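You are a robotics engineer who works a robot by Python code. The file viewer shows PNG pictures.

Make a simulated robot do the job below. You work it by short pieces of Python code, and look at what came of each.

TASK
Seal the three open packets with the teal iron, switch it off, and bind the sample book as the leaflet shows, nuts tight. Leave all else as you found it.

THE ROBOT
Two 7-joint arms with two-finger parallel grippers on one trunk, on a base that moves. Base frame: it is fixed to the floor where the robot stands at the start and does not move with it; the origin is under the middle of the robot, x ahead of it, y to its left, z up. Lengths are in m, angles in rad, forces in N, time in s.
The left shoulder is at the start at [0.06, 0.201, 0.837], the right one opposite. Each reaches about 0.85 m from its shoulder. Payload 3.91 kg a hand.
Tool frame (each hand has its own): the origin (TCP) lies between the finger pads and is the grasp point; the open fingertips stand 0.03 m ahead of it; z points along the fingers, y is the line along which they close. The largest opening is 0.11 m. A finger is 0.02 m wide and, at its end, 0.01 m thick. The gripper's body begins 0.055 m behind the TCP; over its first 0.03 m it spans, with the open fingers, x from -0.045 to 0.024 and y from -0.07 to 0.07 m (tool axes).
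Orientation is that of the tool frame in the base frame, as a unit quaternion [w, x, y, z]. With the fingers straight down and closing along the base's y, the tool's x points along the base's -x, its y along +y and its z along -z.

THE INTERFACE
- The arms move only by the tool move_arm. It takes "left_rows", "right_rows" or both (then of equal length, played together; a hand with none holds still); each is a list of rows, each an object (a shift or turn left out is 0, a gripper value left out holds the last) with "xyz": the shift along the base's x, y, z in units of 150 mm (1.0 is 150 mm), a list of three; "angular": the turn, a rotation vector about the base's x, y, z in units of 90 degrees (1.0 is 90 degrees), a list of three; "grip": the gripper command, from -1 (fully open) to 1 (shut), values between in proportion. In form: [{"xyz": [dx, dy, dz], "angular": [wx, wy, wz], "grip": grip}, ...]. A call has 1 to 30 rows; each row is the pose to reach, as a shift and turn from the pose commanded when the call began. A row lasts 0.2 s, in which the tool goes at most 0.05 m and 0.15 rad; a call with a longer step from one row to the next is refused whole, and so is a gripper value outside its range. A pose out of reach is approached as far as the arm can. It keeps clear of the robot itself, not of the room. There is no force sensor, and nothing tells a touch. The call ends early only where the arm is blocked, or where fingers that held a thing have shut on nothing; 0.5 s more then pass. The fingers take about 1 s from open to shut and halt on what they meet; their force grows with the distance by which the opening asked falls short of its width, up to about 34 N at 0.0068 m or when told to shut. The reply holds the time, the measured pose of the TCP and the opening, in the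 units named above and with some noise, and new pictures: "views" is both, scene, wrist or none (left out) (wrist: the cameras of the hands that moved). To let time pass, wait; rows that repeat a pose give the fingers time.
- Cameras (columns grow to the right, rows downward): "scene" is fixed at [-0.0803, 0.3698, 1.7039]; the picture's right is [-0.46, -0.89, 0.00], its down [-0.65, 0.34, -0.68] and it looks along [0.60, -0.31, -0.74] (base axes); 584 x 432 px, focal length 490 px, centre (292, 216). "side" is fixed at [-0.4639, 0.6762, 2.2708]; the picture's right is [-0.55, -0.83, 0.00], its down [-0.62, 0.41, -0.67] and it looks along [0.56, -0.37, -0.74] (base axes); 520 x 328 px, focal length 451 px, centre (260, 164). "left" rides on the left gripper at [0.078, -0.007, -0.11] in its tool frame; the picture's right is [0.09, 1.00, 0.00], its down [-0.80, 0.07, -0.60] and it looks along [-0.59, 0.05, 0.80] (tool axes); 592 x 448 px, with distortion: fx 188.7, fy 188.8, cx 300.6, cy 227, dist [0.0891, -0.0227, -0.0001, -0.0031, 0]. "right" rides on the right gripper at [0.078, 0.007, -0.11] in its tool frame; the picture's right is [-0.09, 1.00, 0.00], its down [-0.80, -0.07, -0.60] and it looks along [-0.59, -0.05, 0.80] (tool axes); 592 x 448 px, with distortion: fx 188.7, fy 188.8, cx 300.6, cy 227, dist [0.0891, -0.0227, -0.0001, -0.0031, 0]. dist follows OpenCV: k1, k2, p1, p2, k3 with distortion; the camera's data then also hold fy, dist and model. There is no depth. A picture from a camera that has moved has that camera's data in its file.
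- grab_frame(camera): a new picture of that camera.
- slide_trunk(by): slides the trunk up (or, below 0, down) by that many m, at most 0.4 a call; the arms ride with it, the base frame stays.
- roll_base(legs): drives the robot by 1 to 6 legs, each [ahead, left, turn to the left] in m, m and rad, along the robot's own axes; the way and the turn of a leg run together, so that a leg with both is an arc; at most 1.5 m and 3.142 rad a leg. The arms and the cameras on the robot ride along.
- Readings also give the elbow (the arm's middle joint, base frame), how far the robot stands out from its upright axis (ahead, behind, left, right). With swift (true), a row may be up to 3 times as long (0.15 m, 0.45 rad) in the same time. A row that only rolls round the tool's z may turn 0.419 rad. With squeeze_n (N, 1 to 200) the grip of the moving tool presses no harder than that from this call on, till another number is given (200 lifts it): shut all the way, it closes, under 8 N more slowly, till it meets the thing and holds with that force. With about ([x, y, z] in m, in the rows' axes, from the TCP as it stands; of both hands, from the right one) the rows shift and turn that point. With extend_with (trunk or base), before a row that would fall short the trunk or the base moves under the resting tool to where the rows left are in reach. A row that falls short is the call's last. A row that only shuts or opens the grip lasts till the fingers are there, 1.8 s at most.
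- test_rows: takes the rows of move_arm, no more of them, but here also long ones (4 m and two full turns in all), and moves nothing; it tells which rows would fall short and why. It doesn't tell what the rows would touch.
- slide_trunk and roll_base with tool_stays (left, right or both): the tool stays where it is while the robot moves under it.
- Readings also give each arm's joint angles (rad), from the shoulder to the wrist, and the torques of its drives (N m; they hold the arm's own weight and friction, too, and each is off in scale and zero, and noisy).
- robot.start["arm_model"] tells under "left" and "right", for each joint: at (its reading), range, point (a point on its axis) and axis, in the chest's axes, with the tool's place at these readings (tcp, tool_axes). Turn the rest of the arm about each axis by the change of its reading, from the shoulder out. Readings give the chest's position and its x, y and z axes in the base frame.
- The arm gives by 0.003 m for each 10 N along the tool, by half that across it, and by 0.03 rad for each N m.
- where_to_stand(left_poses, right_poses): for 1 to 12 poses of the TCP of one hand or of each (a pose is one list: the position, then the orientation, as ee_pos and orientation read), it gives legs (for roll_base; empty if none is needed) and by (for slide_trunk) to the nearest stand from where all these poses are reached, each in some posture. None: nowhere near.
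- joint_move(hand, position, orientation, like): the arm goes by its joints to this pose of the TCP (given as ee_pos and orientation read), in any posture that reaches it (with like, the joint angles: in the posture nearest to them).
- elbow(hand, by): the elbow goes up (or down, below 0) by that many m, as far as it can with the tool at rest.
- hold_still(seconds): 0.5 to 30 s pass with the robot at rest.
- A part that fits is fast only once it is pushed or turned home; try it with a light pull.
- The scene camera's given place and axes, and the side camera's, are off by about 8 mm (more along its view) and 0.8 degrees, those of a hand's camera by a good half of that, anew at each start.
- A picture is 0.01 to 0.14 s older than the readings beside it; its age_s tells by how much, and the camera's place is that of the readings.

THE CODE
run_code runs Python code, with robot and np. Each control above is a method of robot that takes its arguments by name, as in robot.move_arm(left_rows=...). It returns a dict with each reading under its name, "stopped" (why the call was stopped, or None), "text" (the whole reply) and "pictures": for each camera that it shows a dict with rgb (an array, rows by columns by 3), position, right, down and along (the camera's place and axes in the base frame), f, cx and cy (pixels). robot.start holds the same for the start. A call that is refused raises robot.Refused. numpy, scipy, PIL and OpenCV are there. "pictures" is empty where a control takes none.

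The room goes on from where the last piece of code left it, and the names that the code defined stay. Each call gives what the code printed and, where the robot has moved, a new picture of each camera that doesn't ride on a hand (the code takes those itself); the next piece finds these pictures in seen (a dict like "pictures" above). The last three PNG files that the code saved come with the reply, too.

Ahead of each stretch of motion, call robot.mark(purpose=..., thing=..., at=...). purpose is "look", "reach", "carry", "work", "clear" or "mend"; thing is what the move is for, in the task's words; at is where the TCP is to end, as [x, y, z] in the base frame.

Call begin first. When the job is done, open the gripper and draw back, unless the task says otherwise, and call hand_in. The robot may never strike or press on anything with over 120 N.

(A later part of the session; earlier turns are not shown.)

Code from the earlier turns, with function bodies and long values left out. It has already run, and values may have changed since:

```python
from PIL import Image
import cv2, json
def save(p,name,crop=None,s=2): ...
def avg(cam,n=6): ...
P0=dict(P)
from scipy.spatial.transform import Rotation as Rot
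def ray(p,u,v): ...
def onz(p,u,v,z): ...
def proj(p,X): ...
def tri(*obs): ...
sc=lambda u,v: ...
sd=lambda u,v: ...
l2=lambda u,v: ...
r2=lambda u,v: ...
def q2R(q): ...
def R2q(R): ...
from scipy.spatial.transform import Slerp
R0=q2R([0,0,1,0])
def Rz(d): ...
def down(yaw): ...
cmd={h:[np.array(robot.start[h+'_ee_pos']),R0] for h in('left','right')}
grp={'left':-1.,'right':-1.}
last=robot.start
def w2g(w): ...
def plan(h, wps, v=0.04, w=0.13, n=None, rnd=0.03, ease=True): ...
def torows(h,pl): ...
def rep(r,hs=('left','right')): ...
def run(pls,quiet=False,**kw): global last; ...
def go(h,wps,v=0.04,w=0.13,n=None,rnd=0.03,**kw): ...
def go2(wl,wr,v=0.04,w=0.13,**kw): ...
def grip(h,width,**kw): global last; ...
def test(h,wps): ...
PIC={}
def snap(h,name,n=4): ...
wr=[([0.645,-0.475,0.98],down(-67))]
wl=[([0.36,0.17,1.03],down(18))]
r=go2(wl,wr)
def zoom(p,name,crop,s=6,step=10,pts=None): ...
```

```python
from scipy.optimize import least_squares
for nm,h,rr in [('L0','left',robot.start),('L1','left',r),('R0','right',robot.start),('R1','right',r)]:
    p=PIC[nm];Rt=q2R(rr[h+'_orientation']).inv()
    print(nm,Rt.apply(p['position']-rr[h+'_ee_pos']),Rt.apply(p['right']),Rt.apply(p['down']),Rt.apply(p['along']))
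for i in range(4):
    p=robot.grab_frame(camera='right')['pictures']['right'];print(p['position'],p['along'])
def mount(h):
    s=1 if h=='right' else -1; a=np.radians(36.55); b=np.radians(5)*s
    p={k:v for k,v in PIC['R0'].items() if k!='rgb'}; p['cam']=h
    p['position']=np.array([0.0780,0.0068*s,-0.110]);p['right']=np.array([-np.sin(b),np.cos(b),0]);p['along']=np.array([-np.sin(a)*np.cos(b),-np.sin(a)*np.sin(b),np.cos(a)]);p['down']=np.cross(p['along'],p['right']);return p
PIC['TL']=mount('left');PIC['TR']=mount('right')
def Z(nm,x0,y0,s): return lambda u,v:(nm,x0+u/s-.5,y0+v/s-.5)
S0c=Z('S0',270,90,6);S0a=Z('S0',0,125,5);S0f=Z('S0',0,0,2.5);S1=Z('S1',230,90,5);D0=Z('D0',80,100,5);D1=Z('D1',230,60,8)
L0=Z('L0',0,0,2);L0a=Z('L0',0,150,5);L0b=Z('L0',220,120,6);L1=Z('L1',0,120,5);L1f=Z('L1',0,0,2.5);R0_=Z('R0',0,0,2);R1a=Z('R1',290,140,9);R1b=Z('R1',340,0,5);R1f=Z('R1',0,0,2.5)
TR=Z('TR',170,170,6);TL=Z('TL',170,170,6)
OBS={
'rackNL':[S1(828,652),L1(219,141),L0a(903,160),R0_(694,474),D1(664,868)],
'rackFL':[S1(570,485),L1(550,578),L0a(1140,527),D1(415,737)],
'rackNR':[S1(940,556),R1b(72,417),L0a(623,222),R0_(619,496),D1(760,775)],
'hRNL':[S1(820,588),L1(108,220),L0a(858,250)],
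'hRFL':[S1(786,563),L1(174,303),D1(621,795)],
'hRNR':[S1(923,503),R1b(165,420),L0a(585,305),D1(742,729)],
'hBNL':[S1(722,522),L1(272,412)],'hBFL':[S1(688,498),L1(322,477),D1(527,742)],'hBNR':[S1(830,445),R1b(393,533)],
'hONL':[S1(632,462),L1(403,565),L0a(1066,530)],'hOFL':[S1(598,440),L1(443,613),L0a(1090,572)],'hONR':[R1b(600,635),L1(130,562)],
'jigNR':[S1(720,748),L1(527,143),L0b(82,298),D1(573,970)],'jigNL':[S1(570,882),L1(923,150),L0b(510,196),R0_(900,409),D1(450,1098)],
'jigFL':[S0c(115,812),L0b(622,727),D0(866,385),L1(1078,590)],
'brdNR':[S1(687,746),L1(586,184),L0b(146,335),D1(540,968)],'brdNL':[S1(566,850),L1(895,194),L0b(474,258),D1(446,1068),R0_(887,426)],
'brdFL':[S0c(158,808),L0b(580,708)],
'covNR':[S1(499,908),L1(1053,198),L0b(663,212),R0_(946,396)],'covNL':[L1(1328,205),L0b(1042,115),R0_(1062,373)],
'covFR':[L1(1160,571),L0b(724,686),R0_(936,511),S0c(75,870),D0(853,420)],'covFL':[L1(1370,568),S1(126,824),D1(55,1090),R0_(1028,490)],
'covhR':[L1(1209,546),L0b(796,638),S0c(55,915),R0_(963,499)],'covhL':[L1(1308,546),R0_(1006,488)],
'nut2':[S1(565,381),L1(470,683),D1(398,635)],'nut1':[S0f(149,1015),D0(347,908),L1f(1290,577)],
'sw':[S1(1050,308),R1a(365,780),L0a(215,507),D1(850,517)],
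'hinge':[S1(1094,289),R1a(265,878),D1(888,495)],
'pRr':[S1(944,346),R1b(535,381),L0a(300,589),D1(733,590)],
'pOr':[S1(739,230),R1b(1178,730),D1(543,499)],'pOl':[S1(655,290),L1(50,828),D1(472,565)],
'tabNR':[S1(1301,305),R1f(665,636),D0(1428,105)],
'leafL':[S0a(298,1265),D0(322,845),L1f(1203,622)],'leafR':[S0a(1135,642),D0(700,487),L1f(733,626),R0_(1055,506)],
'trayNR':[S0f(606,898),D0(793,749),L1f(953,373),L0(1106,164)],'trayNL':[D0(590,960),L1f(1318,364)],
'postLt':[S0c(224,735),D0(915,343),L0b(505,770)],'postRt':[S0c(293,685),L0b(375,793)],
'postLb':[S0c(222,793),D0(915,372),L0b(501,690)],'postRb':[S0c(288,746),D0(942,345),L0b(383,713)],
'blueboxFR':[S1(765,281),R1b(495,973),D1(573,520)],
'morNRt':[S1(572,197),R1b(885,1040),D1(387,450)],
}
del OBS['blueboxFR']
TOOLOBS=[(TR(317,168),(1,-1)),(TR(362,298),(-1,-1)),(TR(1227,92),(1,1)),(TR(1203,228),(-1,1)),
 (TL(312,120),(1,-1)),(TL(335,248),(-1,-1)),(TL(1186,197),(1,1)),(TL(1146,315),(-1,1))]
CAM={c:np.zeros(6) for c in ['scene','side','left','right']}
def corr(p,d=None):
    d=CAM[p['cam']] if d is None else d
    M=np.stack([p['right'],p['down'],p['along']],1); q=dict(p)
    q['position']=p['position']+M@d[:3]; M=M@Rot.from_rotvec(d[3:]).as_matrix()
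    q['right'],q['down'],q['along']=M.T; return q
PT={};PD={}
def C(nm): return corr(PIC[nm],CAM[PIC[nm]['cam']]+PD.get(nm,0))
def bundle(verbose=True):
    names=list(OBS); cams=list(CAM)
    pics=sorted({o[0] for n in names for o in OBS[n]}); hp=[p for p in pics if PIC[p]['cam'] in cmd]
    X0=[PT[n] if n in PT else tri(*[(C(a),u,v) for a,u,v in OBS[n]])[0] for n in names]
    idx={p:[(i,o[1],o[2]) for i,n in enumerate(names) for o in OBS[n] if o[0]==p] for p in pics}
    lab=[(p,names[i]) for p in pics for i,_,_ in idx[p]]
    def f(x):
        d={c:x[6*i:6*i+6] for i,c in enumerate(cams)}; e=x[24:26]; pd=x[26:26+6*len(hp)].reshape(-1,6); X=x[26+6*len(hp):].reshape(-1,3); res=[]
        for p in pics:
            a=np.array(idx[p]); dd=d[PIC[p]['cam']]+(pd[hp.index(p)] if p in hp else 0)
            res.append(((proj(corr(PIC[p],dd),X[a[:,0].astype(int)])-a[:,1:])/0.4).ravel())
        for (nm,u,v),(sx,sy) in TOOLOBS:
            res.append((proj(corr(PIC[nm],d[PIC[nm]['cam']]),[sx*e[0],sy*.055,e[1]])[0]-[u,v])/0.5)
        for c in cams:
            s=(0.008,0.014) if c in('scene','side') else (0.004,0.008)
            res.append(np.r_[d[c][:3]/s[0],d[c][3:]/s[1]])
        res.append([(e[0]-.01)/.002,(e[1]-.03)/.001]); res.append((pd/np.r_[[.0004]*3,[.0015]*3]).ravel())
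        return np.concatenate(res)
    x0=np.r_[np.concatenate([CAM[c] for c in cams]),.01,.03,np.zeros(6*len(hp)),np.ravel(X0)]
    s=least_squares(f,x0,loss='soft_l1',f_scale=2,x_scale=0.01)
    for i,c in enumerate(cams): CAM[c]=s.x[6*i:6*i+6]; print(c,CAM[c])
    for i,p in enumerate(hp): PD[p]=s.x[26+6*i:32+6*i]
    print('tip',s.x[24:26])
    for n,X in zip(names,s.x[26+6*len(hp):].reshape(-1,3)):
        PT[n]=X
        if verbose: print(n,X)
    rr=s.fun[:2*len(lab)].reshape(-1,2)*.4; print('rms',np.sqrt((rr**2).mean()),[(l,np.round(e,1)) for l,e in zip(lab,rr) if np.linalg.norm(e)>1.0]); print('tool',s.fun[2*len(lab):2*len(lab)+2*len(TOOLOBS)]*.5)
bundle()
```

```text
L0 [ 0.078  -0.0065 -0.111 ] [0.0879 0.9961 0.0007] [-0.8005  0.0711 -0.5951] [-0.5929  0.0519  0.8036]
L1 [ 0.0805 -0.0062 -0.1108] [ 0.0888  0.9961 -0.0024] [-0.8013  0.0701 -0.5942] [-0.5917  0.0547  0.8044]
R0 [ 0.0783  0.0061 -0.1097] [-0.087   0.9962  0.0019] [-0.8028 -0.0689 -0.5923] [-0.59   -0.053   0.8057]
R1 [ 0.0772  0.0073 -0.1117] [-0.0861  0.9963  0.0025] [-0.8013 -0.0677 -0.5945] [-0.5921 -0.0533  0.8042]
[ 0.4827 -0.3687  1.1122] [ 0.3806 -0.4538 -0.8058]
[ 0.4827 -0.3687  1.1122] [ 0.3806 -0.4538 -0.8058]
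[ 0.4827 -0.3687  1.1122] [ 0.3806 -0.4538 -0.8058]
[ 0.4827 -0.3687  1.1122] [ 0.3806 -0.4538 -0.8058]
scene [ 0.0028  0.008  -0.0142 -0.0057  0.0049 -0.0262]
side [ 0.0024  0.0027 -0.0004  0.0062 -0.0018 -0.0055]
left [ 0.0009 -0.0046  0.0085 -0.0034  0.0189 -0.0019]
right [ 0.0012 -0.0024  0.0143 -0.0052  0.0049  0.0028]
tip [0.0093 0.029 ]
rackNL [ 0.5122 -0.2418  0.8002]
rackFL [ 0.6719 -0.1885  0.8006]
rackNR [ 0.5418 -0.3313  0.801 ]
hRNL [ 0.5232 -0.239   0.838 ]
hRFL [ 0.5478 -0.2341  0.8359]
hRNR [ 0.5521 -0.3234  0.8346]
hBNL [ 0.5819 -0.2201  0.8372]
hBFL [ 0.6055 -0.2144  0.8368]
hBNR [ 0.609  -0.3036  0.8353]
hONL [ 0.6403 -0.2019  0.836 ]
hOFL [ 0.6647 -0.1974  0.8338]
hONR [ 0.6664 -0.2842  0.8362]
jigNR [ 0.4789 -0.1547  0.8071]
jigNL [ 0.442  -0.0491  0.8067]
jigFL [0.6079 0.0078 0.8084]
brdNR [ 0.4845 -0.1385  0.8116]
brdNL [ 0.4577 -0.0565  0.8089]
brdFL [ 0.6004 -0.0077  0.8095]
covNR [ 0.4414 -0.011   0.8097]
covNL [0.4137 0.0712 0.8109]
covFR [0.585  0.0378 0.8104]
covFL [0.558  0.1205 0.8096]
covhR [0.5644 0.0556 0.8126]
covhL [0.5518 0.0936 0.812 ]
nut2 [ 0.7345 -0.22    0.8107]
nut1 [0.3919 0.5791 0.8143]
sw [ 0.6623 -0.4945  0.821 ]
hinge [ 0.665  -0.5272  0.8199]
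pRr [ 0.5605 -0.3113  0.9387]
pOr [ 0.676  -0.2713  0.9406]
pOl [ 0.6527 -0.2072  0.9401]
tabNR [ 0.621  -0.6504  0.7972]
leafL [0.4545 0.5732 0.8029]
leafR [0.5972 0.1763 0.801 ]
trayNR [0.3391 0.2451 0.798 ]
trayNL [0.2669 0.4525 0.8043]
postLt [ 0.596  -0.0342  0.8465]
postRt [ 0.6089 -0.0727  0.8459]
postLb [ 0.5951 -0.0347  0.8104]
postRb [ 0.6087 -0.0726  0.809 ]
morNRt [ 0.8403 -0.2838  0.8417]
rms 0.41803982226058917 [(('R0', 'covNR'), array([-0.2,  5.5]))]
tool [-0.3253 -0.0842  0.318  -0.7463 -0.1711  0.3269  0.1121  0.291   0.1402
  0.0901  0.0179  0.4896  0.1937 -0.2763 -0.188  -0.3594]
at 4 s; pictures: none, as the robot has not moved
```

```python
OBS['covNR']=OBS['covNR'][:3]
import inspect
TIPSIG=0.003
def bundle(verbose=True):
    names=list(OBS); cams=list(CAM)
    pics=sorted({o[0] for n in names for o in OBS[n]}); hp=[p for p in pics if PIC[p]['cam'] in cmd]
    X0=[PT[n] if n in PT else tri(*[(C(a),u,v) for a,u,v in OBS[n]])[0] for n in names]
    idx={p:[(i,o[1],o[2]) for i,n in enumerate(names) for o in OBS[n] if o[0]==p] for p in pics}
    lab=[(p,names[i]) for p in pics for i,_,_ in idx[p]]
    def f(x):
        d={c:x[6*i:6*i+6] for i,c in enumerate(cams)}; e=x[24:26]; pd=x[26:26+6*len(hp)].reshape(-1,6); X=x[26+6*len(hp):].reshape(-1,3); res=[]
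        for p in pics:
            a=np.array(idx[p]); dd=d[PIC[p]['cam']]+(pd[hp.index(p)] if p in hp else 0)
            res.append(((proj(corr(PIC[p],dd),X[a[:,0].astype(int)])-a[:,1:])/0.35).ravel())
        for o in TOOLOBS:
            (nm,u,v),(sx,sy)=o[:2]; hw=o[2]/2 if len(o)>2 else .055
            res.append((proj(corr(PIC[nm],d[PIC[nm]['cam']]),[sx*e[0],sy*hw,e[1]])[0]-[u,v])/0.4)
        for c in cams:
            s=(0.008,0.014) if c in('scene','side') else (0.004,0.008)
            res.append(np.r_[d[c][:3]/s[0]/[1,1,1.8],d[c][3:]/s[1]])
        res.append([(e[0]-.01)/.002,(e[1]-.03)/TIPSIG]); res.append((pd/np.r_[[.0003]*3,[.001]*3]).ravel())
        return np.concatenate(res)
    x0=np.r_[np.concatenate([CAM[c] for c in cams]),.01,.03,np.zeros(6*len(hp)),np.ravel(X0)]
    s=least_squares(f,x0,loss='soft_l1',f_scale=2,x_scale=0.01,max_nfev=25)
    for i,c in enumerate(cams): CAM[c]=s.x[6*i:6*i+6]; print(c,CAM[c])
    for i,p in enumerate(hp): PD[p]=s.x[26+6*i:32+6*i]
    print('tip',s.x[24:26])
    for n,X in zip(names,s.x[26+6*len(hp):].reshape(-1,3)):
        PT[n]=X
        if verbose is True or (verbose and n in verbose): print(n,B(X))
    rr=s.fun[:2*len(lab)].reshape(-1,2)*.35; print('rms',np.sqrt((rr**2).mean()),[(l,np.round(e,1)) for l,e in zip(lab,rr) if np.linalg.norm(e)>1.0]); print('tool',np.round(s.fun[2*len(lab):2*len(lab)+2*len(TOOLOBS)]*.4,1))
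TH=18.7
B=lambda X:Rz(-TH).apply(X)   # base -> bench axes
W=lambda *X:Rz(TH).apply(np.array(X[0] if len(X)==1 else X,float))
bundle()
AM=robot.start['arm_model']
def fk(h,q):
    m=AM[h];R=np.eye(3);t=np.zeros(3);pts=[];axs=[]
    for i in range(7):
        a=np.array(m['axis'][i]);a=a/np.linalg.norm(a);p=np.array(m['point'][i])
        pts.append(R@p+t);axs.append(R@a)
        Ri=cv2.Rodrigues(a*(q[i]-m['at'][i]))[0]; t=t+R@(p-Ri@p); R=R@Ri
    return R@np.array(m['tcp'])+t,R@np.array(m['tool_axes']).T,np.array(pts),np.array(axs)
def ik(h,pos,R,stand,q0,it=120):
    # stand=(x,y,heading,chest z)
    Rb=Rot.from_euler('z',-stand[2]).as_matrix();p=Rb@(np.array(pos)-[stand[0],stand[1],stand[3]]);Rt=Rb@R.as_matrix()
    lo,hi=np.array(AM[h]['range']).T;q=np.array(q0,float)
    for k in range(it):
        t,Rc,pts,axs=fk(h,q);e=np.r_[p-t,.3*Rot.from_matrix(Rt@Rc.T).as_rotvec()]
        J=np.r_[np.cross(axs,t-pts).T,.3*axs.T];Ji=J.T@np.linalg.inv(J@J.T+1e-4*np.eye(6))
        g=(np.exp(-(q-lo)/.3)-np.exp(-(hi-q)/.3))*(.3 if k<it-15 else 0)
        dq=Ji@e+(np.eye(7)-Ji@J)@g;dq*=min(1,.25/(np.abs(dq).max()+1e-9));q=np.clip(q+dq,lo,hi)
    return q,np.linalg.norm(e),np.minimum(q-lo,hi-q).min(),Rb.T@pts[3]+[stand[0],stand[1],stand[3]]
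print(fk('right',r['right_joint angles'])[0]+r['chest position'],r['right_ee_pos'])
for uv in [(660,140),(700,160),(880,130),(640,50),(930,70)]: print('base rim',onz(C('R0'),uv[0]/2,uv[1]/2,0.2),onz(C('R0'),uv[0]/2,uv[1]/2,0.3))
print(tri((C('R0'),693/2,133/2),(C('L0'),540/2,2/2)),tri((C('R0'),885/2,105/2),(C('L0'),720/2,40/2),(C('L1'),780/2.5,122/2.5)))
print('leg',B(onz(C('S0'),1060/2.5,735/2.5,0)),B(onz(C('S0'),1155/2.5,808/2.5,0)))
```

```text
scene [ 0.0036  0.0064 -0.0165 -0.005   0.0041 -0.0261]
side [ 0.0035  0.0026 -0.0022  0.0073 -0.0024 -0.0053]
left [ 0.0008 -0.0028  0.0059 -0.0042  0.0196 -0.002 ]
right [ 0.001  -0.0005  0.0117 -0.005   0.0061  0.0029]
tip [0.0093 0.0258]
rackNL [ 0.408  -0.3932  0.8033]
rackFL [ 0.5763 -0.3938  0.8038]
rackNR [ 0.4072 -0.4873  0.8041]
hRNL [ 0.4192 -0.394   0.8411]
hRFL [ 0.4441 -0.3973  0.8391]
hRNR [ 0.4195 -0.4832  0.8377]
hBNL [ 0.4809 -0.3951  0.8403]
hBFL [ 0.5051 -0.3973  0.8399]
hBNR [ 0.4798 -0.4827  0.8386]
hONL [ 0.542  -0.3964  0.8393]
hOFL [ 0.5666 -0.4     0.8371]
hONR [ 0.5404 -0.4827  0.8395]
jigNR [ 0.4042 -0.3     0.8103]
jigNL [ 0.403  -0.1881  0.81  ]
jigFL [ 0.5785 -0.1873  0.8117]
brdNR [ 0.4148 -0.2865  0.8148]
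brdNL [ 0.4156 -0.2001  0.8122]
brdFL [ 0.5664 -0.1996  0.8129]
covNR [ 0.415  -0.1522  0.8129]
covNL [ 0.4147 -0.0651  0.8144]
covFR [ 0.5663 -0.1515  0.8138]
covFL [ 0.5671 -0.0645  0.8131]
covhR [ 0.5524 -0.1281  0.816 ]
covhL [ 0.5525 -0.088   0.8155]
nut2 [ 0.6257 -0.444   0.8137]
nut1 [0.5567 0.423  0.8177]
sw [ 0.4693 -0.6807  0.824 ]
hinge [ 0.4613 -0.7124  0.8231]
pRr [ 0.4313 -0.4745  0.9418]
pOr [ 0.5535 -0.4735  0.944 ]
pOl [ 0.552  -0.4055  0.9433]
tabNR [ 0.3801 -0.8148  0.8005]
leafL [0.6141 0.3973 0.8064]
leafR [ 0.6221 -0.0242  0.8046]
trayNR [0.3998 0.1235 0.8013]
trayNL [0.3978 0.343  0.8076]
postLt [ 0.5537 -0.2234  0.8498]
postRt [ 0.5536 -0.2639  0.8492]
postLb [ 0.5527 -0.2236  0.8137]
postRb [ 0.5535 -0.2637  0.8124]
morNRt [ 0.7051 -0.5379  0.8453]
rms 0.25189523746076103 []
tool [-0.4 -0.1  0.3 -0.7 -0.2  0.4  0.1  0.3  0.1  0.1 -0.   0.5  0.2 -0.2
 -0.2 -0.3]
[ 0.5314 -0.4282  1.0042] [0.5321, -0.4281, 1.0003]
base rim [ 0.2031 -0.207   0.2   ] [ 0.2052 -0.2197  0.3   ]
base rim [ 0.2386 -0.1299  0.2   ] [ 0.237  -0.1508  0.3   ]
base rim [0.2314 0.1945 0.2   ] [0.2305 0.1393 0.3   ]
base rim [ 0.0891 -0.242   0.2   ] [ 0.1033 -0.251   0.3   ]
base rim [0.1606 0.2508 0.2   ] [0.1673 0.1896 0.3   ]
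(array([ 0.2009, -0.1556,  0.2484]), array([0.0004, 0.0004])) (array([0.2153, 0.105 , 0.3385]), array([0.0161, 0.0155, 0.0053]))
leg [ 0.4093 -0.8326  0.    ] [ 0.2237 -0.8253  0.    ]
at 4 s; pictures: none, as the robot has not moved
```

```python
def Rb(yaw=0,tilt=0,roll=0):
    # bench axes: fingers down, tilted ahead by tilt, rolled about tool z, turned by yaw
    return Rz(TH+yaw)*Rot.from_euler('y',-tilt,degrees=True)*R0*Rz(roll)
def seq(h,poses,stand,q0,verbose=False):
    q=np.array(q0);out=[]
    for nm,p,R,*j7 in poses:
        if j7: q[6]=j7[0]
        q,e,m,el=ik(h,W(p),R,stand,q,60);out.append('%s %.2f%s'%(nm,m,'!%.3f'%e if e>.002 else ''))
        if verbose: print(nm,np.round(q,2),round(e,3),np.round(B(el),2))
    return ', '.join(out)
PL=[('pickB',(.492,-.44,.925),Rb(0,35)),('pickO',(.553,-.44,.925),Rb(0,35)),('liftO',(.553,-.44,.99),Rb(0,35)),('place',(.44,-.244,.83),Rb(0,55,180),-2.4),('cover',(.48,-.108,.83),Rb(0,0,180),-2.4),('cover2',(.48,-.244,.88),Rb(0,0,180)),('nut1',(.557,.423,.83),Rb(30,0),0),('nut1u',(.52,.38,.93),Rb(30,0)),('post',(.553,-.224,.88),Rb(0,0))]
PR=[('sw',(.469,-.681,.85),Rb(-90,0)),('iron',(.46,-.64,.83),Rb(-90,0)),('sealR',(.431,-.51,.95),Rb(-90,0)),('sealO',(.553,-.51,.95),Rb(-90,0)),('preO',(.553,-.6,.98),Rb(-90,0)),('nut2',(.626,-.444,.83),Rb(0,0)),('post',(.553,-.264,.88),Rb(0,0)),('pickR',(.431,-.44,.925),Rb(0,35)),('place',(.44,-.244,.83),Rb(0,55,180),2.4)]
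for u0,v0,hd,cz in [(.06,-.17,18.7,.95),(.06,-.17,18.7,1.05),(.08,-.19,18.7,1.0),(.08,-.19,18.7,1.08),(.07,-.15,8,1.03),(.06,-.12,0,1.03),(0.01,-.1,18.7,1.05)]:
    b=W(u0,v0,0);st=(b[0],b[1],np.radians(hd),cz)
    print(u0,v0,hd,cz);print('  L',seq('left',PL,st,last['left_joint angles']));print('  R',seq('right',PR,st,last['right_joint angles']))
b=W(.07,-.17,0);st=(b[0],b[1],np.radians(12),1.03)
seq('left',PL,st,last['left_joint angles'],True);seq('right',PR,st,last['right_joint angles'],True)
```

```text
0.06 -0.17 18.7 0.95
  L pickB 0.95, pickO 0.86, liftO 0.71, place 0.41, cover 0.65, cover2 0.85, nut1 0.73, nut1u 0.65, post 0.82
  R sw 0.99, iron 1.01, sealR 0.82, sealO 0.74, preO 0.60, nut2 0.94, post 0.94, pickR 0.30, place 0.00!0.396
0.06 -0.17 18.7 1.05
  L pickB 0.82, pickO 0.75, liftO 0.83, place 0.34, cover 0.77, cover2 0.96, nut1 0.85, nut1u 0.89, post 1.03
  R sw 1.12, iron 0.98, sealR 0.67, sealO 1.02, preO 0.87, nut2 1.13, post 1.03, pickR 0.17, place 0.21
0.08 -0.19 18.7 1.0
  L pickB 0.97, pickO 0.90, liftO 0.95, place 0.28, cover 0.70, cover2 0.95, nut1 0.84, nut1u 0.78, post 0.99
  R sw 1.01, iron 0.87, sealR 0.65, sealO 0.92, preO 0.79, nut2 1.11, post 1.00, pickR 0.14, place 0.00!0.407
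0.08 -0.19 18.7 1.08
  L pickB 0.83, pickO 0.78, liftO 0.88, place 0.28, cover 0.70, cover2 0.94, nut1 0.85, nut1u 0.96, post 1.04
  R sw 1.00, iron 0.87, sealR 0.55, sealO 0.99, preO 1.00, nut2 1.10, post 0.97, pickR 0.07, place 0.25
0.07 -0.15 8 1.03
  L pickB 0.91, pickO 0.85, liftO 0.94, place 0.39, cover 0.63, cover2 0.94, nut1 1.02, nut1u 0.94, post 1.08
  R sw 1.12, iron 1.10, sealR 0.81, sealO 0.91, preO 0.75, nut2 1.03, post 1.10, pickR 0.28, place 0.23
0.06 -0.12 0 1.03
  L pickB 0.90, pickO 0.85, liftO 0.93, place 0.50, cover 0.61, cover2 0.93, nut1 1.08, nut1u 0.99, post 1.09
  R sw 0.99, iron 1.12, sealR 0.99, sealO 0.80, preO 0.62, nut2 0.86, post 1.02, pickR 0.44, place 0.30
0.01 -0.1 18.7 1.05
  L pickB 0.52, pickO 0.00!0.067, liftO 0.00!0.123, place 0.46, cover 0.76, cover2 0.88, nut1 0.87, nut1u 0.89, post 0.78
  R sw 1.00, iron 1.14, sealR 0.96, sealO 0.86, preO 0.67, nut2 0.93, post 1.11, pickR 0.41, place 0.25
pickB [-1.12  1.14 -0.2   1.3  -0.75  0.87  1.58] 0.0 [ 0.26 -0.2   1.26]
pickO [-1.    1.2  -0.18  1.14 -0.75  0.89  1.45] 0.0 [ 0.3  -0.2   1.24]
liftO [-1.01  1.11 -0.17  1.08 -0.7   1.01  1.34] 0.0 [ 0.29 -0.18  1.26]
place [-1.9   1.66 -0.95  2.17 -0.54 -0.1  -1.01] 0.0 [ 0.01 -0.27  1.11]
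cover [-0.24  0.71  0.01  1.99 -0.63  0.62 -2.22] 0.0 [0.37 0.04 1.29]
cover2 [-0.43  0.84  0.21  1.71 -0.58  0.9  -2.01] 0.0 [ 0.38 -0.02  1.28]
nut1 [ 0.76  0.82 -0.21  1.01 -0.08  1.05 -0.22] 0.0 [0.36 0.24 1.19]
nut1u [ 0.63  0.51 -0.27  1.27 -0.11  1.11 -0.18] 0.0 [0.31 0.2  1.27]
post [-0.46  0.89 -0.01  1.51 -0.38  0.94  0.82] 0.0 [ 0.38 -0.04  1.27]
sw [ 0.15  0.69 -0.59  1.5   0.1   0.84  0.8 ] 0.0 [ 0.3  -0.52  1.26]
iron [ 0.09  0.68 -0.58  1.65  0.08  0.72  0.87] 0.0 [ 0.3  -0.51  1.27]
sealR [-0.49  0.33 -0.76  1.92 -0.15  0.9   1.31] 0.0 [ 0.19 -0.45  1.35]
sealO [-0.33  0.65 -0.63  1.46  0.02  1.06  1.26] 0.0 [ 0.29 -0.43  1.31]
preO [-0.14  0.63 -0.61  1.27  0.02  1.21  1.09] 0.0 [ 0.29 -0.47  1.3 ]
nut2 [-0.11  0.97 -0.21  1.26 -0.23  0.93  0.01] 0.0 [ 0.38 -0.45  1.22]
post [-0.52  0.86 -0.21  1.55 -0.22  0.89  0.4 ] 0.0 [ 0.33 -0.36  1.28]
pickR [-0.9   0.27 -1.07  2.43 -0.76 -0.08  0.48] 0.0 [ 0.15 -0.43  1.36]
place [-0.1   1.2   0.5   2.43  0.59 -1.56  2.52] 0.0 [ 0.41 -0.43  1.16]
at 4 s; pictures: none, as the robot has not moved
```

```python
def sync(r,hs=('left','right')):
    global last
    last=r
    for h in hs: cmd[h]=[np.array(r[h+'_ee_pos']),q2R(r[h+'_orientation'])]
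BASEK=set(robot.start.keys())
def odd(r): return {k:r[k] for k in r if k not in BASEK and 'joints allow' not in k}
def run(pls,quiet=False,check=True,**kw):
    global last
    n=len(next(iter(pls.values())))
    k=int(np.ceil(n/30)); m=int(np.ceil(n/k))
    for i in range(0,n,m):
        a={h+'_rows':torows(h,pl[i:i+m]) for h,pl in pls.items()}
        if check:
            t=robot.test_rows(**a)['text']
            if not t.startswith('every row is in reach'): print(t); raise RuntimeError('not in reach; nothing moved')
        r=robot.move_arm(**a,**kw); last=r
        for h,pl in pls.items():
            p,R,g=pl[i:i+m][-1]; cmd[h]=[p,R]; grp[h]=g
        if odd(r): print(odd(r))
        if r['stopped'] or any('out of reach' in k for k in r):
            print('STOPPED',r['stopped']); rep(r,pls.keys()); sync(r,pls.keys())
            raise RuntimeError('stopped')
    if not quiet: rep(r,pls.keys())
    return r
def campose(p):
    m=PIC['TL' if p['cam']=='left' else 'TR']
    M=np.stack([p['right'],p['down'],p['along']],1)@np.stack([m['right'],m['down'],m['along']],1).T
    R=Rot.from_matrix(M); return p['position']-R.apply(m['position']),R
robot.mark(purpose='reach',thing='teal iron',at=W(.462,-.665,.90).tolist())
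r=robot.slide_trunk(by=0.19,tool_stays='both');print(r['stopped'],odd(r))
r=robot.roll_base(legs=[[0.095,-0.093,0]],tool_stays='both');print(r['text']);sync(r)
```

```text
None {}
time: 10.4
left_ee_pos: [0.3806, 0.1101, 1.0252]
left_orientation: [-0.002, -0.116, 0.993, -0.002]
left_gripper_width: 0.1101
left_joint angles: [-0.574, -0.14, -0.258, 2.175, -0.386, 1.243, 0.703]
left_joint torques: [-0.16, -0.22, 0.71, -7.54, -0.02, 0.08, -0.01]
left_elbow: [0.1165, 0.2466, 1.3312]
right_ee_pos: [0.5337, -0.4283, 1.0018]
right_orientation: [0.0, 0.385, 0.923, 0.003]
right_gripper_width: 0.1098
right_joint angles: [-0.265, 0.3, -0.541, 1.66, -0.201, 1.141, 0.618]
right_joint torques: [-3.19, -5.87, 1.34, -7.53, 0.06, 0.07, 0.01]
right_elbow: [0.253, -0.3784, 1.3377]
trunk travel left (down, up): [-0.469, 0.121]
robot x, y, heading: [0.0956, -0.095, 0.001]
stands out: [0.495, 0.287, 0.41, 0.393]
chest position: [0.0975, -0.0937, 1.025]
chest axes: [[1.0, 0.0, -0.0012], [0.0, 1.0, 0.0002], [0.0012, -0.0002, 1.0]]
at 10 s; pictures: scene, side
```

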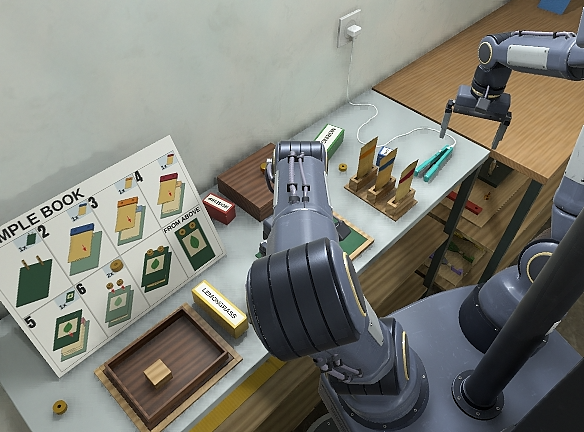

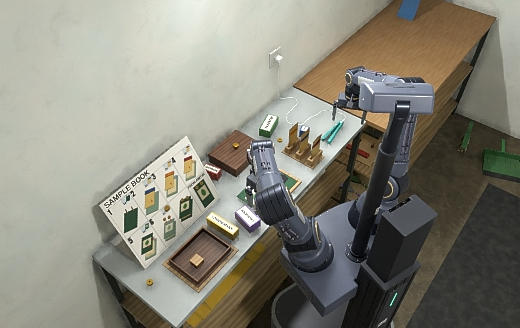

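```python
def OZ(o,z): return B(onz(C(o[0]),o[1],o[2],z))
def TRI(*os):
    X,e=tri(*[(C(a),u,v) for a,u,v in os]); return B(X),np.round(e*1000,1)
for n,uv in [('plate n tip',(530,215)),('plate n end',(408,515)),('plate f tip',(628,243)),('plate f end',(468,530)),('hinge',(265,878)),('lamp',(403,692))]: print(n,OZ(R1a(*uv),.82))
snap('right','R1x');snap('left','L1x')
print(campose(PIC['R1x'])[0],campose(PIC['R1'])[0],campose(PIC['L1x'])[0],campose(PIC['L1'])[0])
cmd['right']=list(campose(PIC['R1x']));cmd['left']=list(campose(PIC['L1x']))
robot.mark(purpose='reach',thing="teal iron's switch",at=W(.467,-.682,.89).tolist())
r=go('right',[(W(.467,-.682,.89),Rb(-90),0.05)])
p=snap('right','R2');print(B(campose(p)[0]),(campose(p)[1]*cmd['right'][1].inv()).as_rotvec())
save(p,'a.png',s=2.5);zoom(p,'b.png',(240,90,370,270),7)
```

```text
plate n tip [ 0.4446 -0.5702  0.82  ]
plate n end [ 0.4513 -0.6259  0.82  ]
plate f tip [ 0.4621 -0.5686  0.82  ]
plate f end [ 0.4632 -0.6247  0.82  ]
hinge [ 0.4627 -0.7146  0.82  ]
lamp [ 0.4685 -0.6612  0.82  ]
[ 0.5336 -0.4294  1.0022] [ 0.5328 -0.4283  1.0019] [0.38   0.1134 1.0241] [0.3762 0.1123 1.0253]
right t 12.3 pos [0.66, -0.4955, 0.8893] err mm [-1.   0.8 -0.7] rot err [-0.002  0.001  0.   ] w 0.0495 
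   q [0.031, 0.827, -0.543, 1.152, 0.073, 1.1, 0.824] tq [-6.51, -12.39, -1.03, -6.93, -0.1, -0.02, 0.06]
[ 0.466  -0.6824  0.8908] [-0.001   0.001  -0.0017]
at 12 s; pictures: scene, side, a.png, b.png
```

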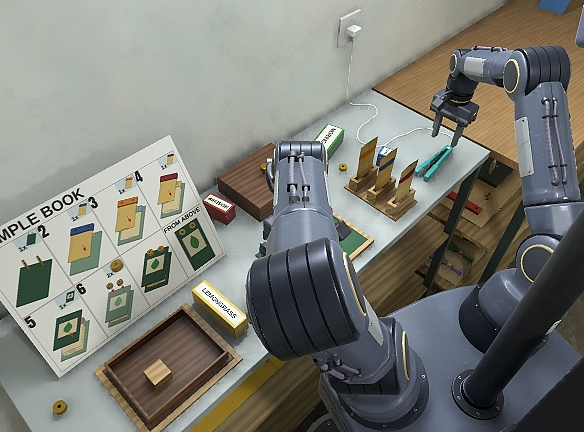

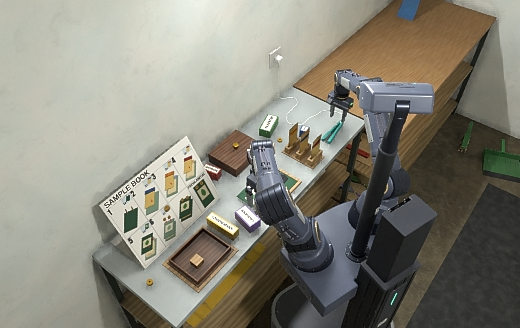

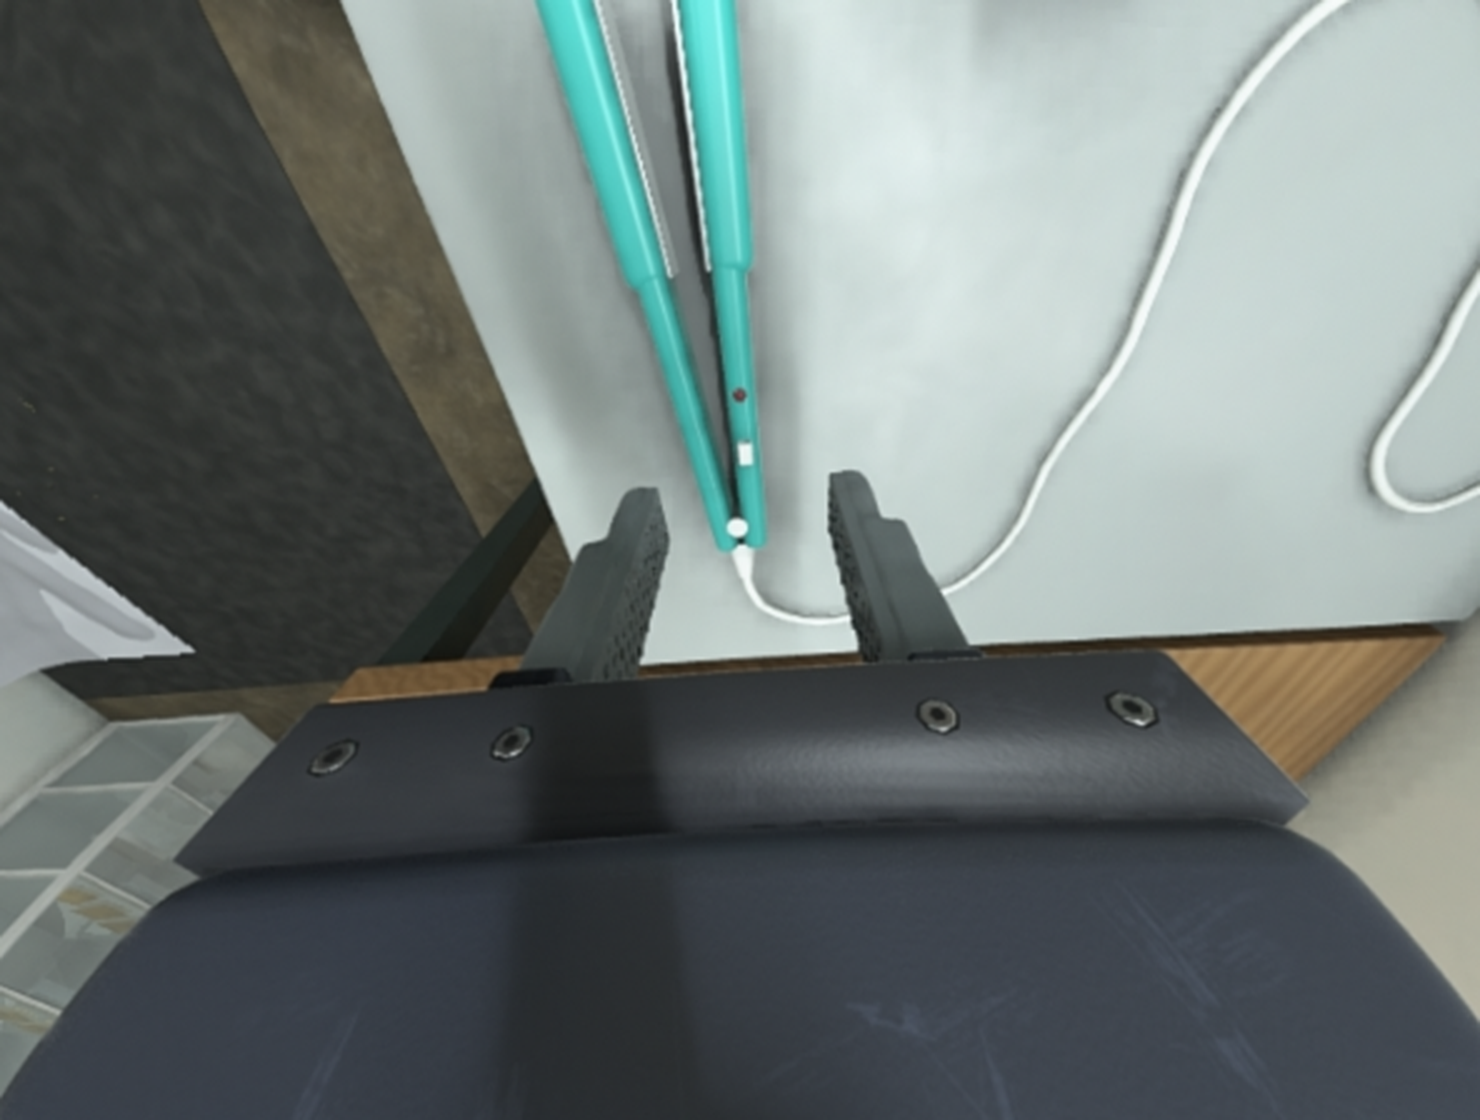

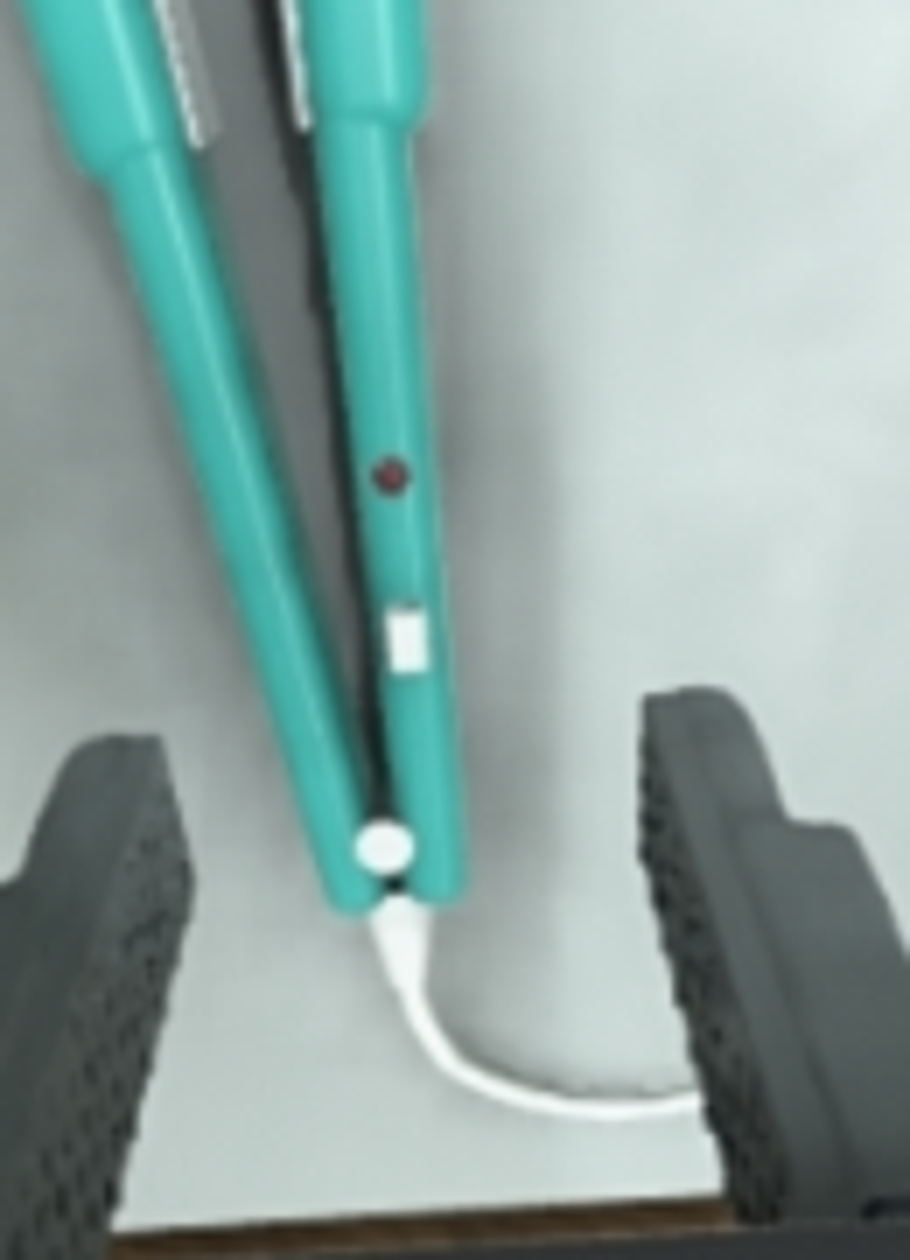

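```python
R2=Z('R2',240,90,7);R2f=Z('R2',0,0,2.5);TR2=Z('TR',240,90,7)
OBS['sw'].append(R2(407,643));OBS['hinge'].append(R2(385,848));OBS['lamp']=[R1a(403,692),R2(391,476),L0a(272,489)]
OBS['plNe']=[R1a(405,516),R2(198,148)];OBS['plFe']=[R1a(466,531),R2(304,130)]
TOOLOBS+=[(TR2(161,736),(1,-1),.0498),(TR2(195,880),(-1,-1),.0498),(TR2(643,696),(1,1),.0498)]
def bundle(verbose=True):
    names=list(OBS); cams=list(CAM)
    pics=sorted({o[0] for n in names for o in OBS[n]}); hp=[p for p in pics if PIC[p]['cam'] in cmd]
    X0=[PT[n] if n in PT else tri(*[(C(a),u,v) for a,u,v in OBS[n]])[0] for n in names]
    idx={p:np.array([(i,o[1],o[2]) for i,n in enumerate(names) for o in OBS[n] if o[0]==p]) for p in pics}
    lab=[(p,names[int(i)]) for p in pics for i,_,_ in idx[p]]
    def f(x):
        d={c:x[6*i:6*i+6] for i,c in enumerate(cams)}; e=x[24:26]; pd=x[26:26+6*len(hp)].reshape(-1,6); X=x[26+6*len(hp):].reshape(-1,3); res=[]
        for p in pics:
            a=idx[p]; dd=d[PIC[p]['cam']]+(pd[hp.index(p)] if p in hp else 0)
            res.append(((proj(corr(PIC[p],dd),X[a[:,0].astype(int)])-a[:,1:])/0.35).ravel())
        for o in TOOLOBS:
            (nm,u,v),(sx,sy)=o[:2]; hw=o[2]/2 if len(o)>2 else .055
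            res.append((proj(corr(PIC[nm],d[PIC[nm]['cam']]),[sx*e[0],sy*hw,e[1]])[0]-[u,v])/0.4)
        for c in cams:
            s=(0.008,0.014) if c in('scene','side') else (0.004,0.008)
            res.append(np.r_[d[c][:3]/s[0]/[1,1,1.8],d[c][3:]/s[1]])
        res.append([(e[0]-.01)/.002,(e[1]-.03)/TIPSIG]); res.append((pd/np.r_[[.001]*3,[.002]*3]).ravel())
        return np.concatenate(res)
    x0=np.r_[np.concatenate([CAM[c] for c in cams]),.01,.03,np.zeros(6*len(hp)),np.ravel(X0)]
    s=least_squares(f,x0,loss='soft_l1',f_scale=2,x_scale=0.01,max_nfev=15)
    for i,c in enumerate(cams): CAM[c]=s.x[6*i:6*i+6]; print(c,CAM[c])
    for i,p in enumerate(hp): PD[p]=s.x[26+6*i:32+6*i]
    print('tip',s.x[24:26])
    for n,X in zip(names,s.x[26+6*len(hp):].reshape(-1,3)):
        PT[n]=X
        if verbose is True or (verbose and n in verbose): print(n,B(X))
    rr=s.fun[:2*len(lab)].reshape(-1,2)*.35; print('rms',np.sqrt((rr**2).mean()),[(l,np.round(e,1)) for l,e in zip(lab,rr) if np.linalg.norm(e)>1.0]); print('tool',np.round(s.fun[2*len(lab):2*len(lab)+2*len(TOOLOBS)]*.4,1))
bundle(['sw','hinge','lamp','plNe','plFe','tabNR','pRr','pOr','pOl','rackNR'])
zt=B(PT['plNe'])[2]
for n,o in [('plate n tip',R1a(530,215)),('plate f tip',R1a(628,243)),('outer n',R2(108,190)),('outer f',R2(415,135)),('jaw outer n',R2(70,150)),('jaw outer f',R2(430,90)),('outer n end',R2(327,900)),('outer f end',R2(467,890)),('n top',R2f(598,3)),('f top',R2f(676,3))]: print(n,OZ(o,zt),OZ(o,.811))
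```

```text
scene [ 0.0009  0.0057 -0.0154 -0.0054  0.0075 -0.0261]
side [ 0.0005  0.0023 -0.0018  0.0074 -0.0002 -0.0047]
left [ 0.0015 -0.0025  0.0061 -0.0024  0.0155 -0.002 ]
right [ 0.0017 -0.0007  0.012  -0.0066  0.0023  0.0032]
tip [0.0093 0.0259]
rackNR [ 0.4062 -0.4883  0.805 ]
sw [ 0.4669 -0.6809  0.8259]
hinge [ 0.46   -0.7137  0.8233]
pRr [ 0.4303 -0.4753  0.9426]
pOr [ 0.5525 -0.4746  0.9438]
pOl [ 0.5513 -0.4064  0.9435]
tabNR [ 0.3784 -0.8156  0.8014]
lamp [ 0.4666 -0.661   0.8225]
plNe [ 0.4497 -0.6264  0.8211]
plFe [ 0.4613 -0.6256  0.8213]
rms 0.24481970354802735 []
tool [-0.5 -0.   0.2 -0.8 -0.2  0.3  0.2  0.1  0.1  0.2 -0.   0.4  0.2 -0.2
 -0.1 -0.4  0.3 -0.1  0.4  0.4 -0.4  0.1]
plate n tip [ 0.4433 -0.5709  0.8211] [ 0.4469 -0.5731  0.811 ]
plate f tip [ 0.4607 -0.5694  0.8211] [ 0.465  -0.5715  0.811 ]
outer n [ 0.4393 -0.6293  0.8211] [ 0.4371 -0.6304  0.811 ]
outer f [ 0.473  -0.627   0.8211] [ 0.4729 -0.628   0.811 ]
jaw outer n [ 0.4362 -0.6255  0.8211] [ 0.4338 -0.6264  0.811 ]
jaw outer f [ 0.4749 -0.6234  0.8211] [ 0.4749 -0.6241  0.811 ]
outer n end [ 0.4499 -0.7236  0.8211] [ 0.4484 -0.7304  0.811 ]
outer f end [ 0.4716 -0.7237  0.8211] [ 0.4714 -0.7305  0.811 ]
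n top [ 0.4442 -0.5746  0.8211] [ 0.4424 -0.5725  0.811 ]
f top [ 0.4618 -0.576   0.8211] [ 0.461  -0.5739  0.811 ]
at 12 s; pictures: none, as the robot has not moved
```

```python
robot.mark(purpose='work',thing="teal iron's switch",at=W(.4672,-.681,.848).tolist())
pl=plan('right',[(W(.4672,-.681,.866),None,0.0)],n=5)
pl+=[(W(.4672,-.681,z),Rb(-90),1.) for z in (.861,.856,.852,.848)]
r=run({'right':pl})
p=snap('right','R3');print(B(campose(p)[0]))
zoom(p,'a.png',(220,60,390,270),5);zoom(snap('scene','S3'),'b.png',(390,100,490,200),9)
```

```text
right t 14.5 pos [0.6627, -0.4957, 0.8552] err mm [ 1.8 -0.4  7.2] rot err [-0.004 -0.002  0.   ] w 0.0 
   q [0.065, 0.887, -0.527, 1.159, 0.089, 1.028, 0.815] tq [-3.35, -7.02, -0.27, -1.89, 0.0, -0.61, -0.01]
[ 0.4681 -0.6816  0.8552]
at 14 s; pictures: scene, side, a.png, b.png
```

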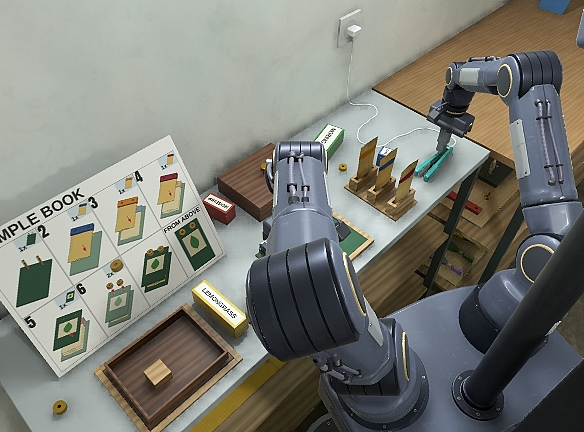

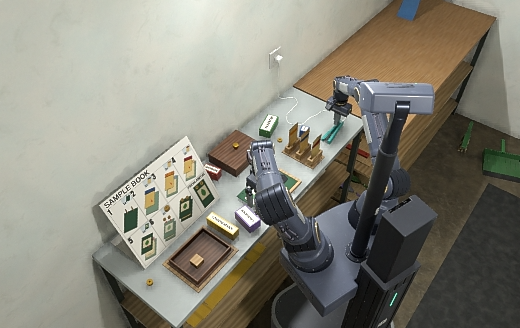

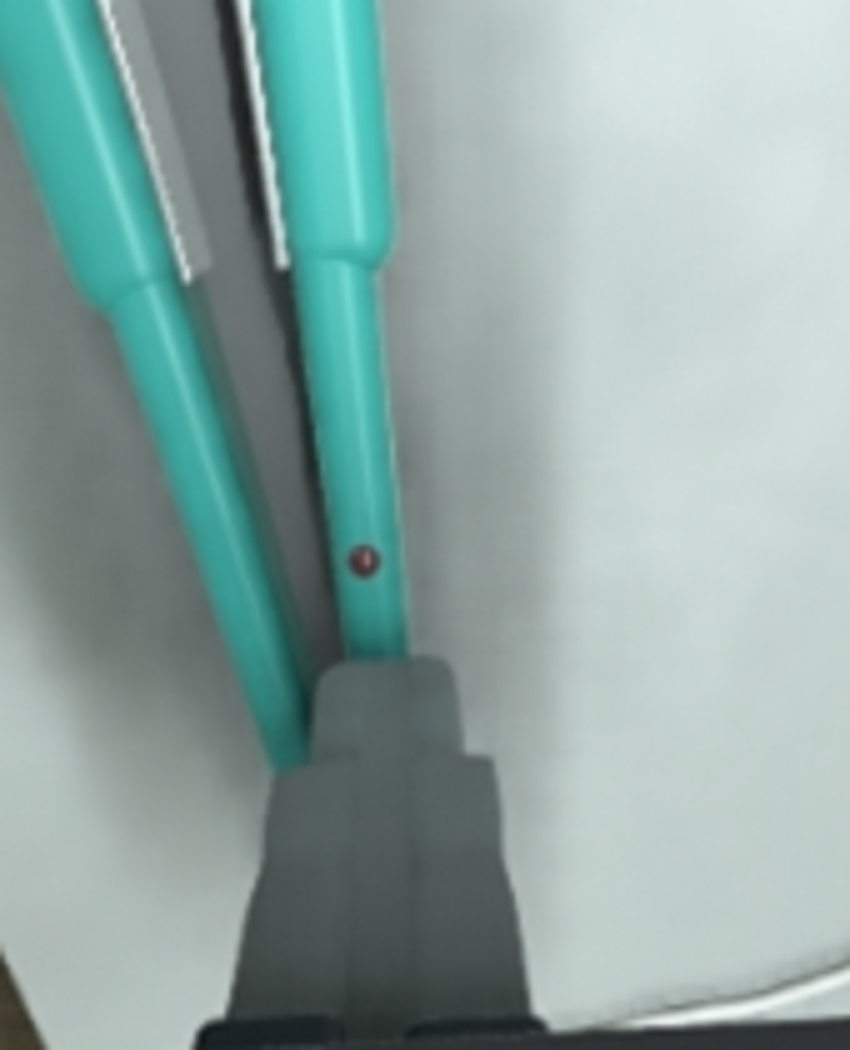

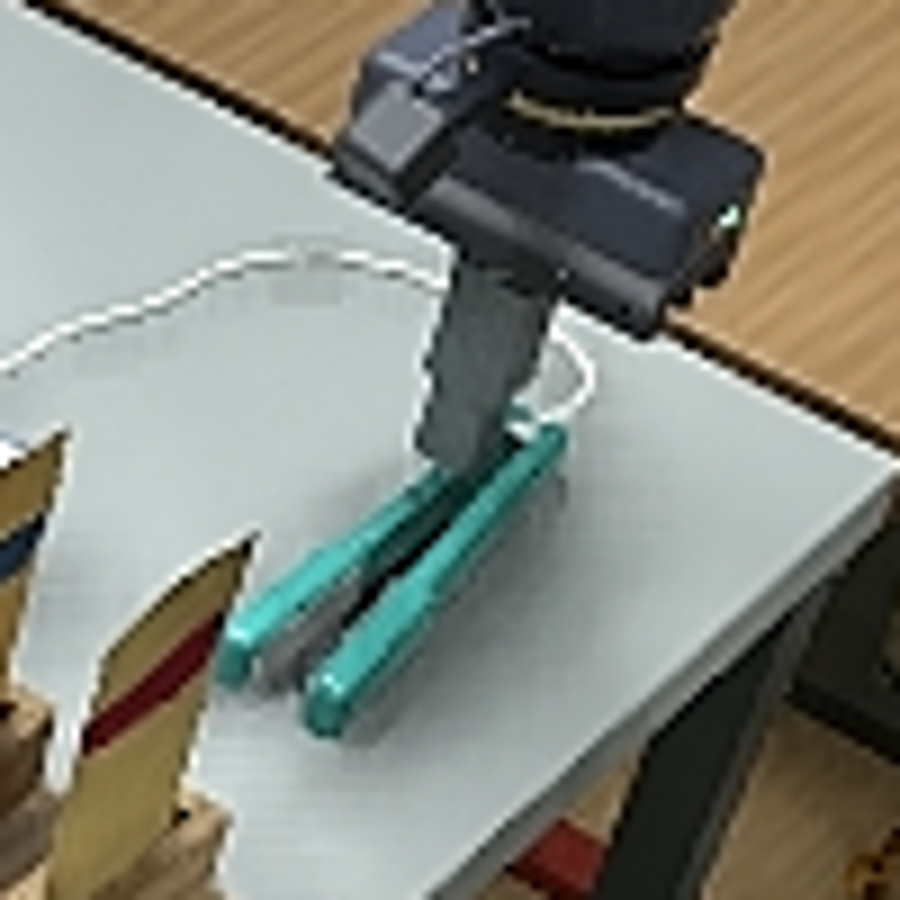

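```python
robot.mark(purpose='clear',thing="teal iron's switch",at=W(.4672,-.690,.866).tolist())
r=go('right',[(W(.4672,-.681,.859),None),(W(.4672,-.690,.866),None)],v=.01)
p=snap('right','R4');print(B(campose(p)[0]))
zoom(p,'a.png',(260,130,340,220),11);zoom(snap('scene','S4'),'b.png',(390,100,490,200),9);zoom(PIC['S4'],'c.png',(320,0,390,70),12)
```

```text
right t 15.7 pos [0.6633, -0.5052, 0.8661] err mm [-0.5 -1.4  0.1] rot err [-0.002  0.001  0.   ] w 0.0 
   q [0.075, 0.876, -0.529, 1.127, 0.086, 1.066, 0.805] tq [-5.58, -12.28, -0.79, -7.13, -0.01, 0.1, 0.03]
[ 0.4673 -0.6912  0.8666]
at 16 s; pictures: scene, side, a.png, b.png, c.png
```

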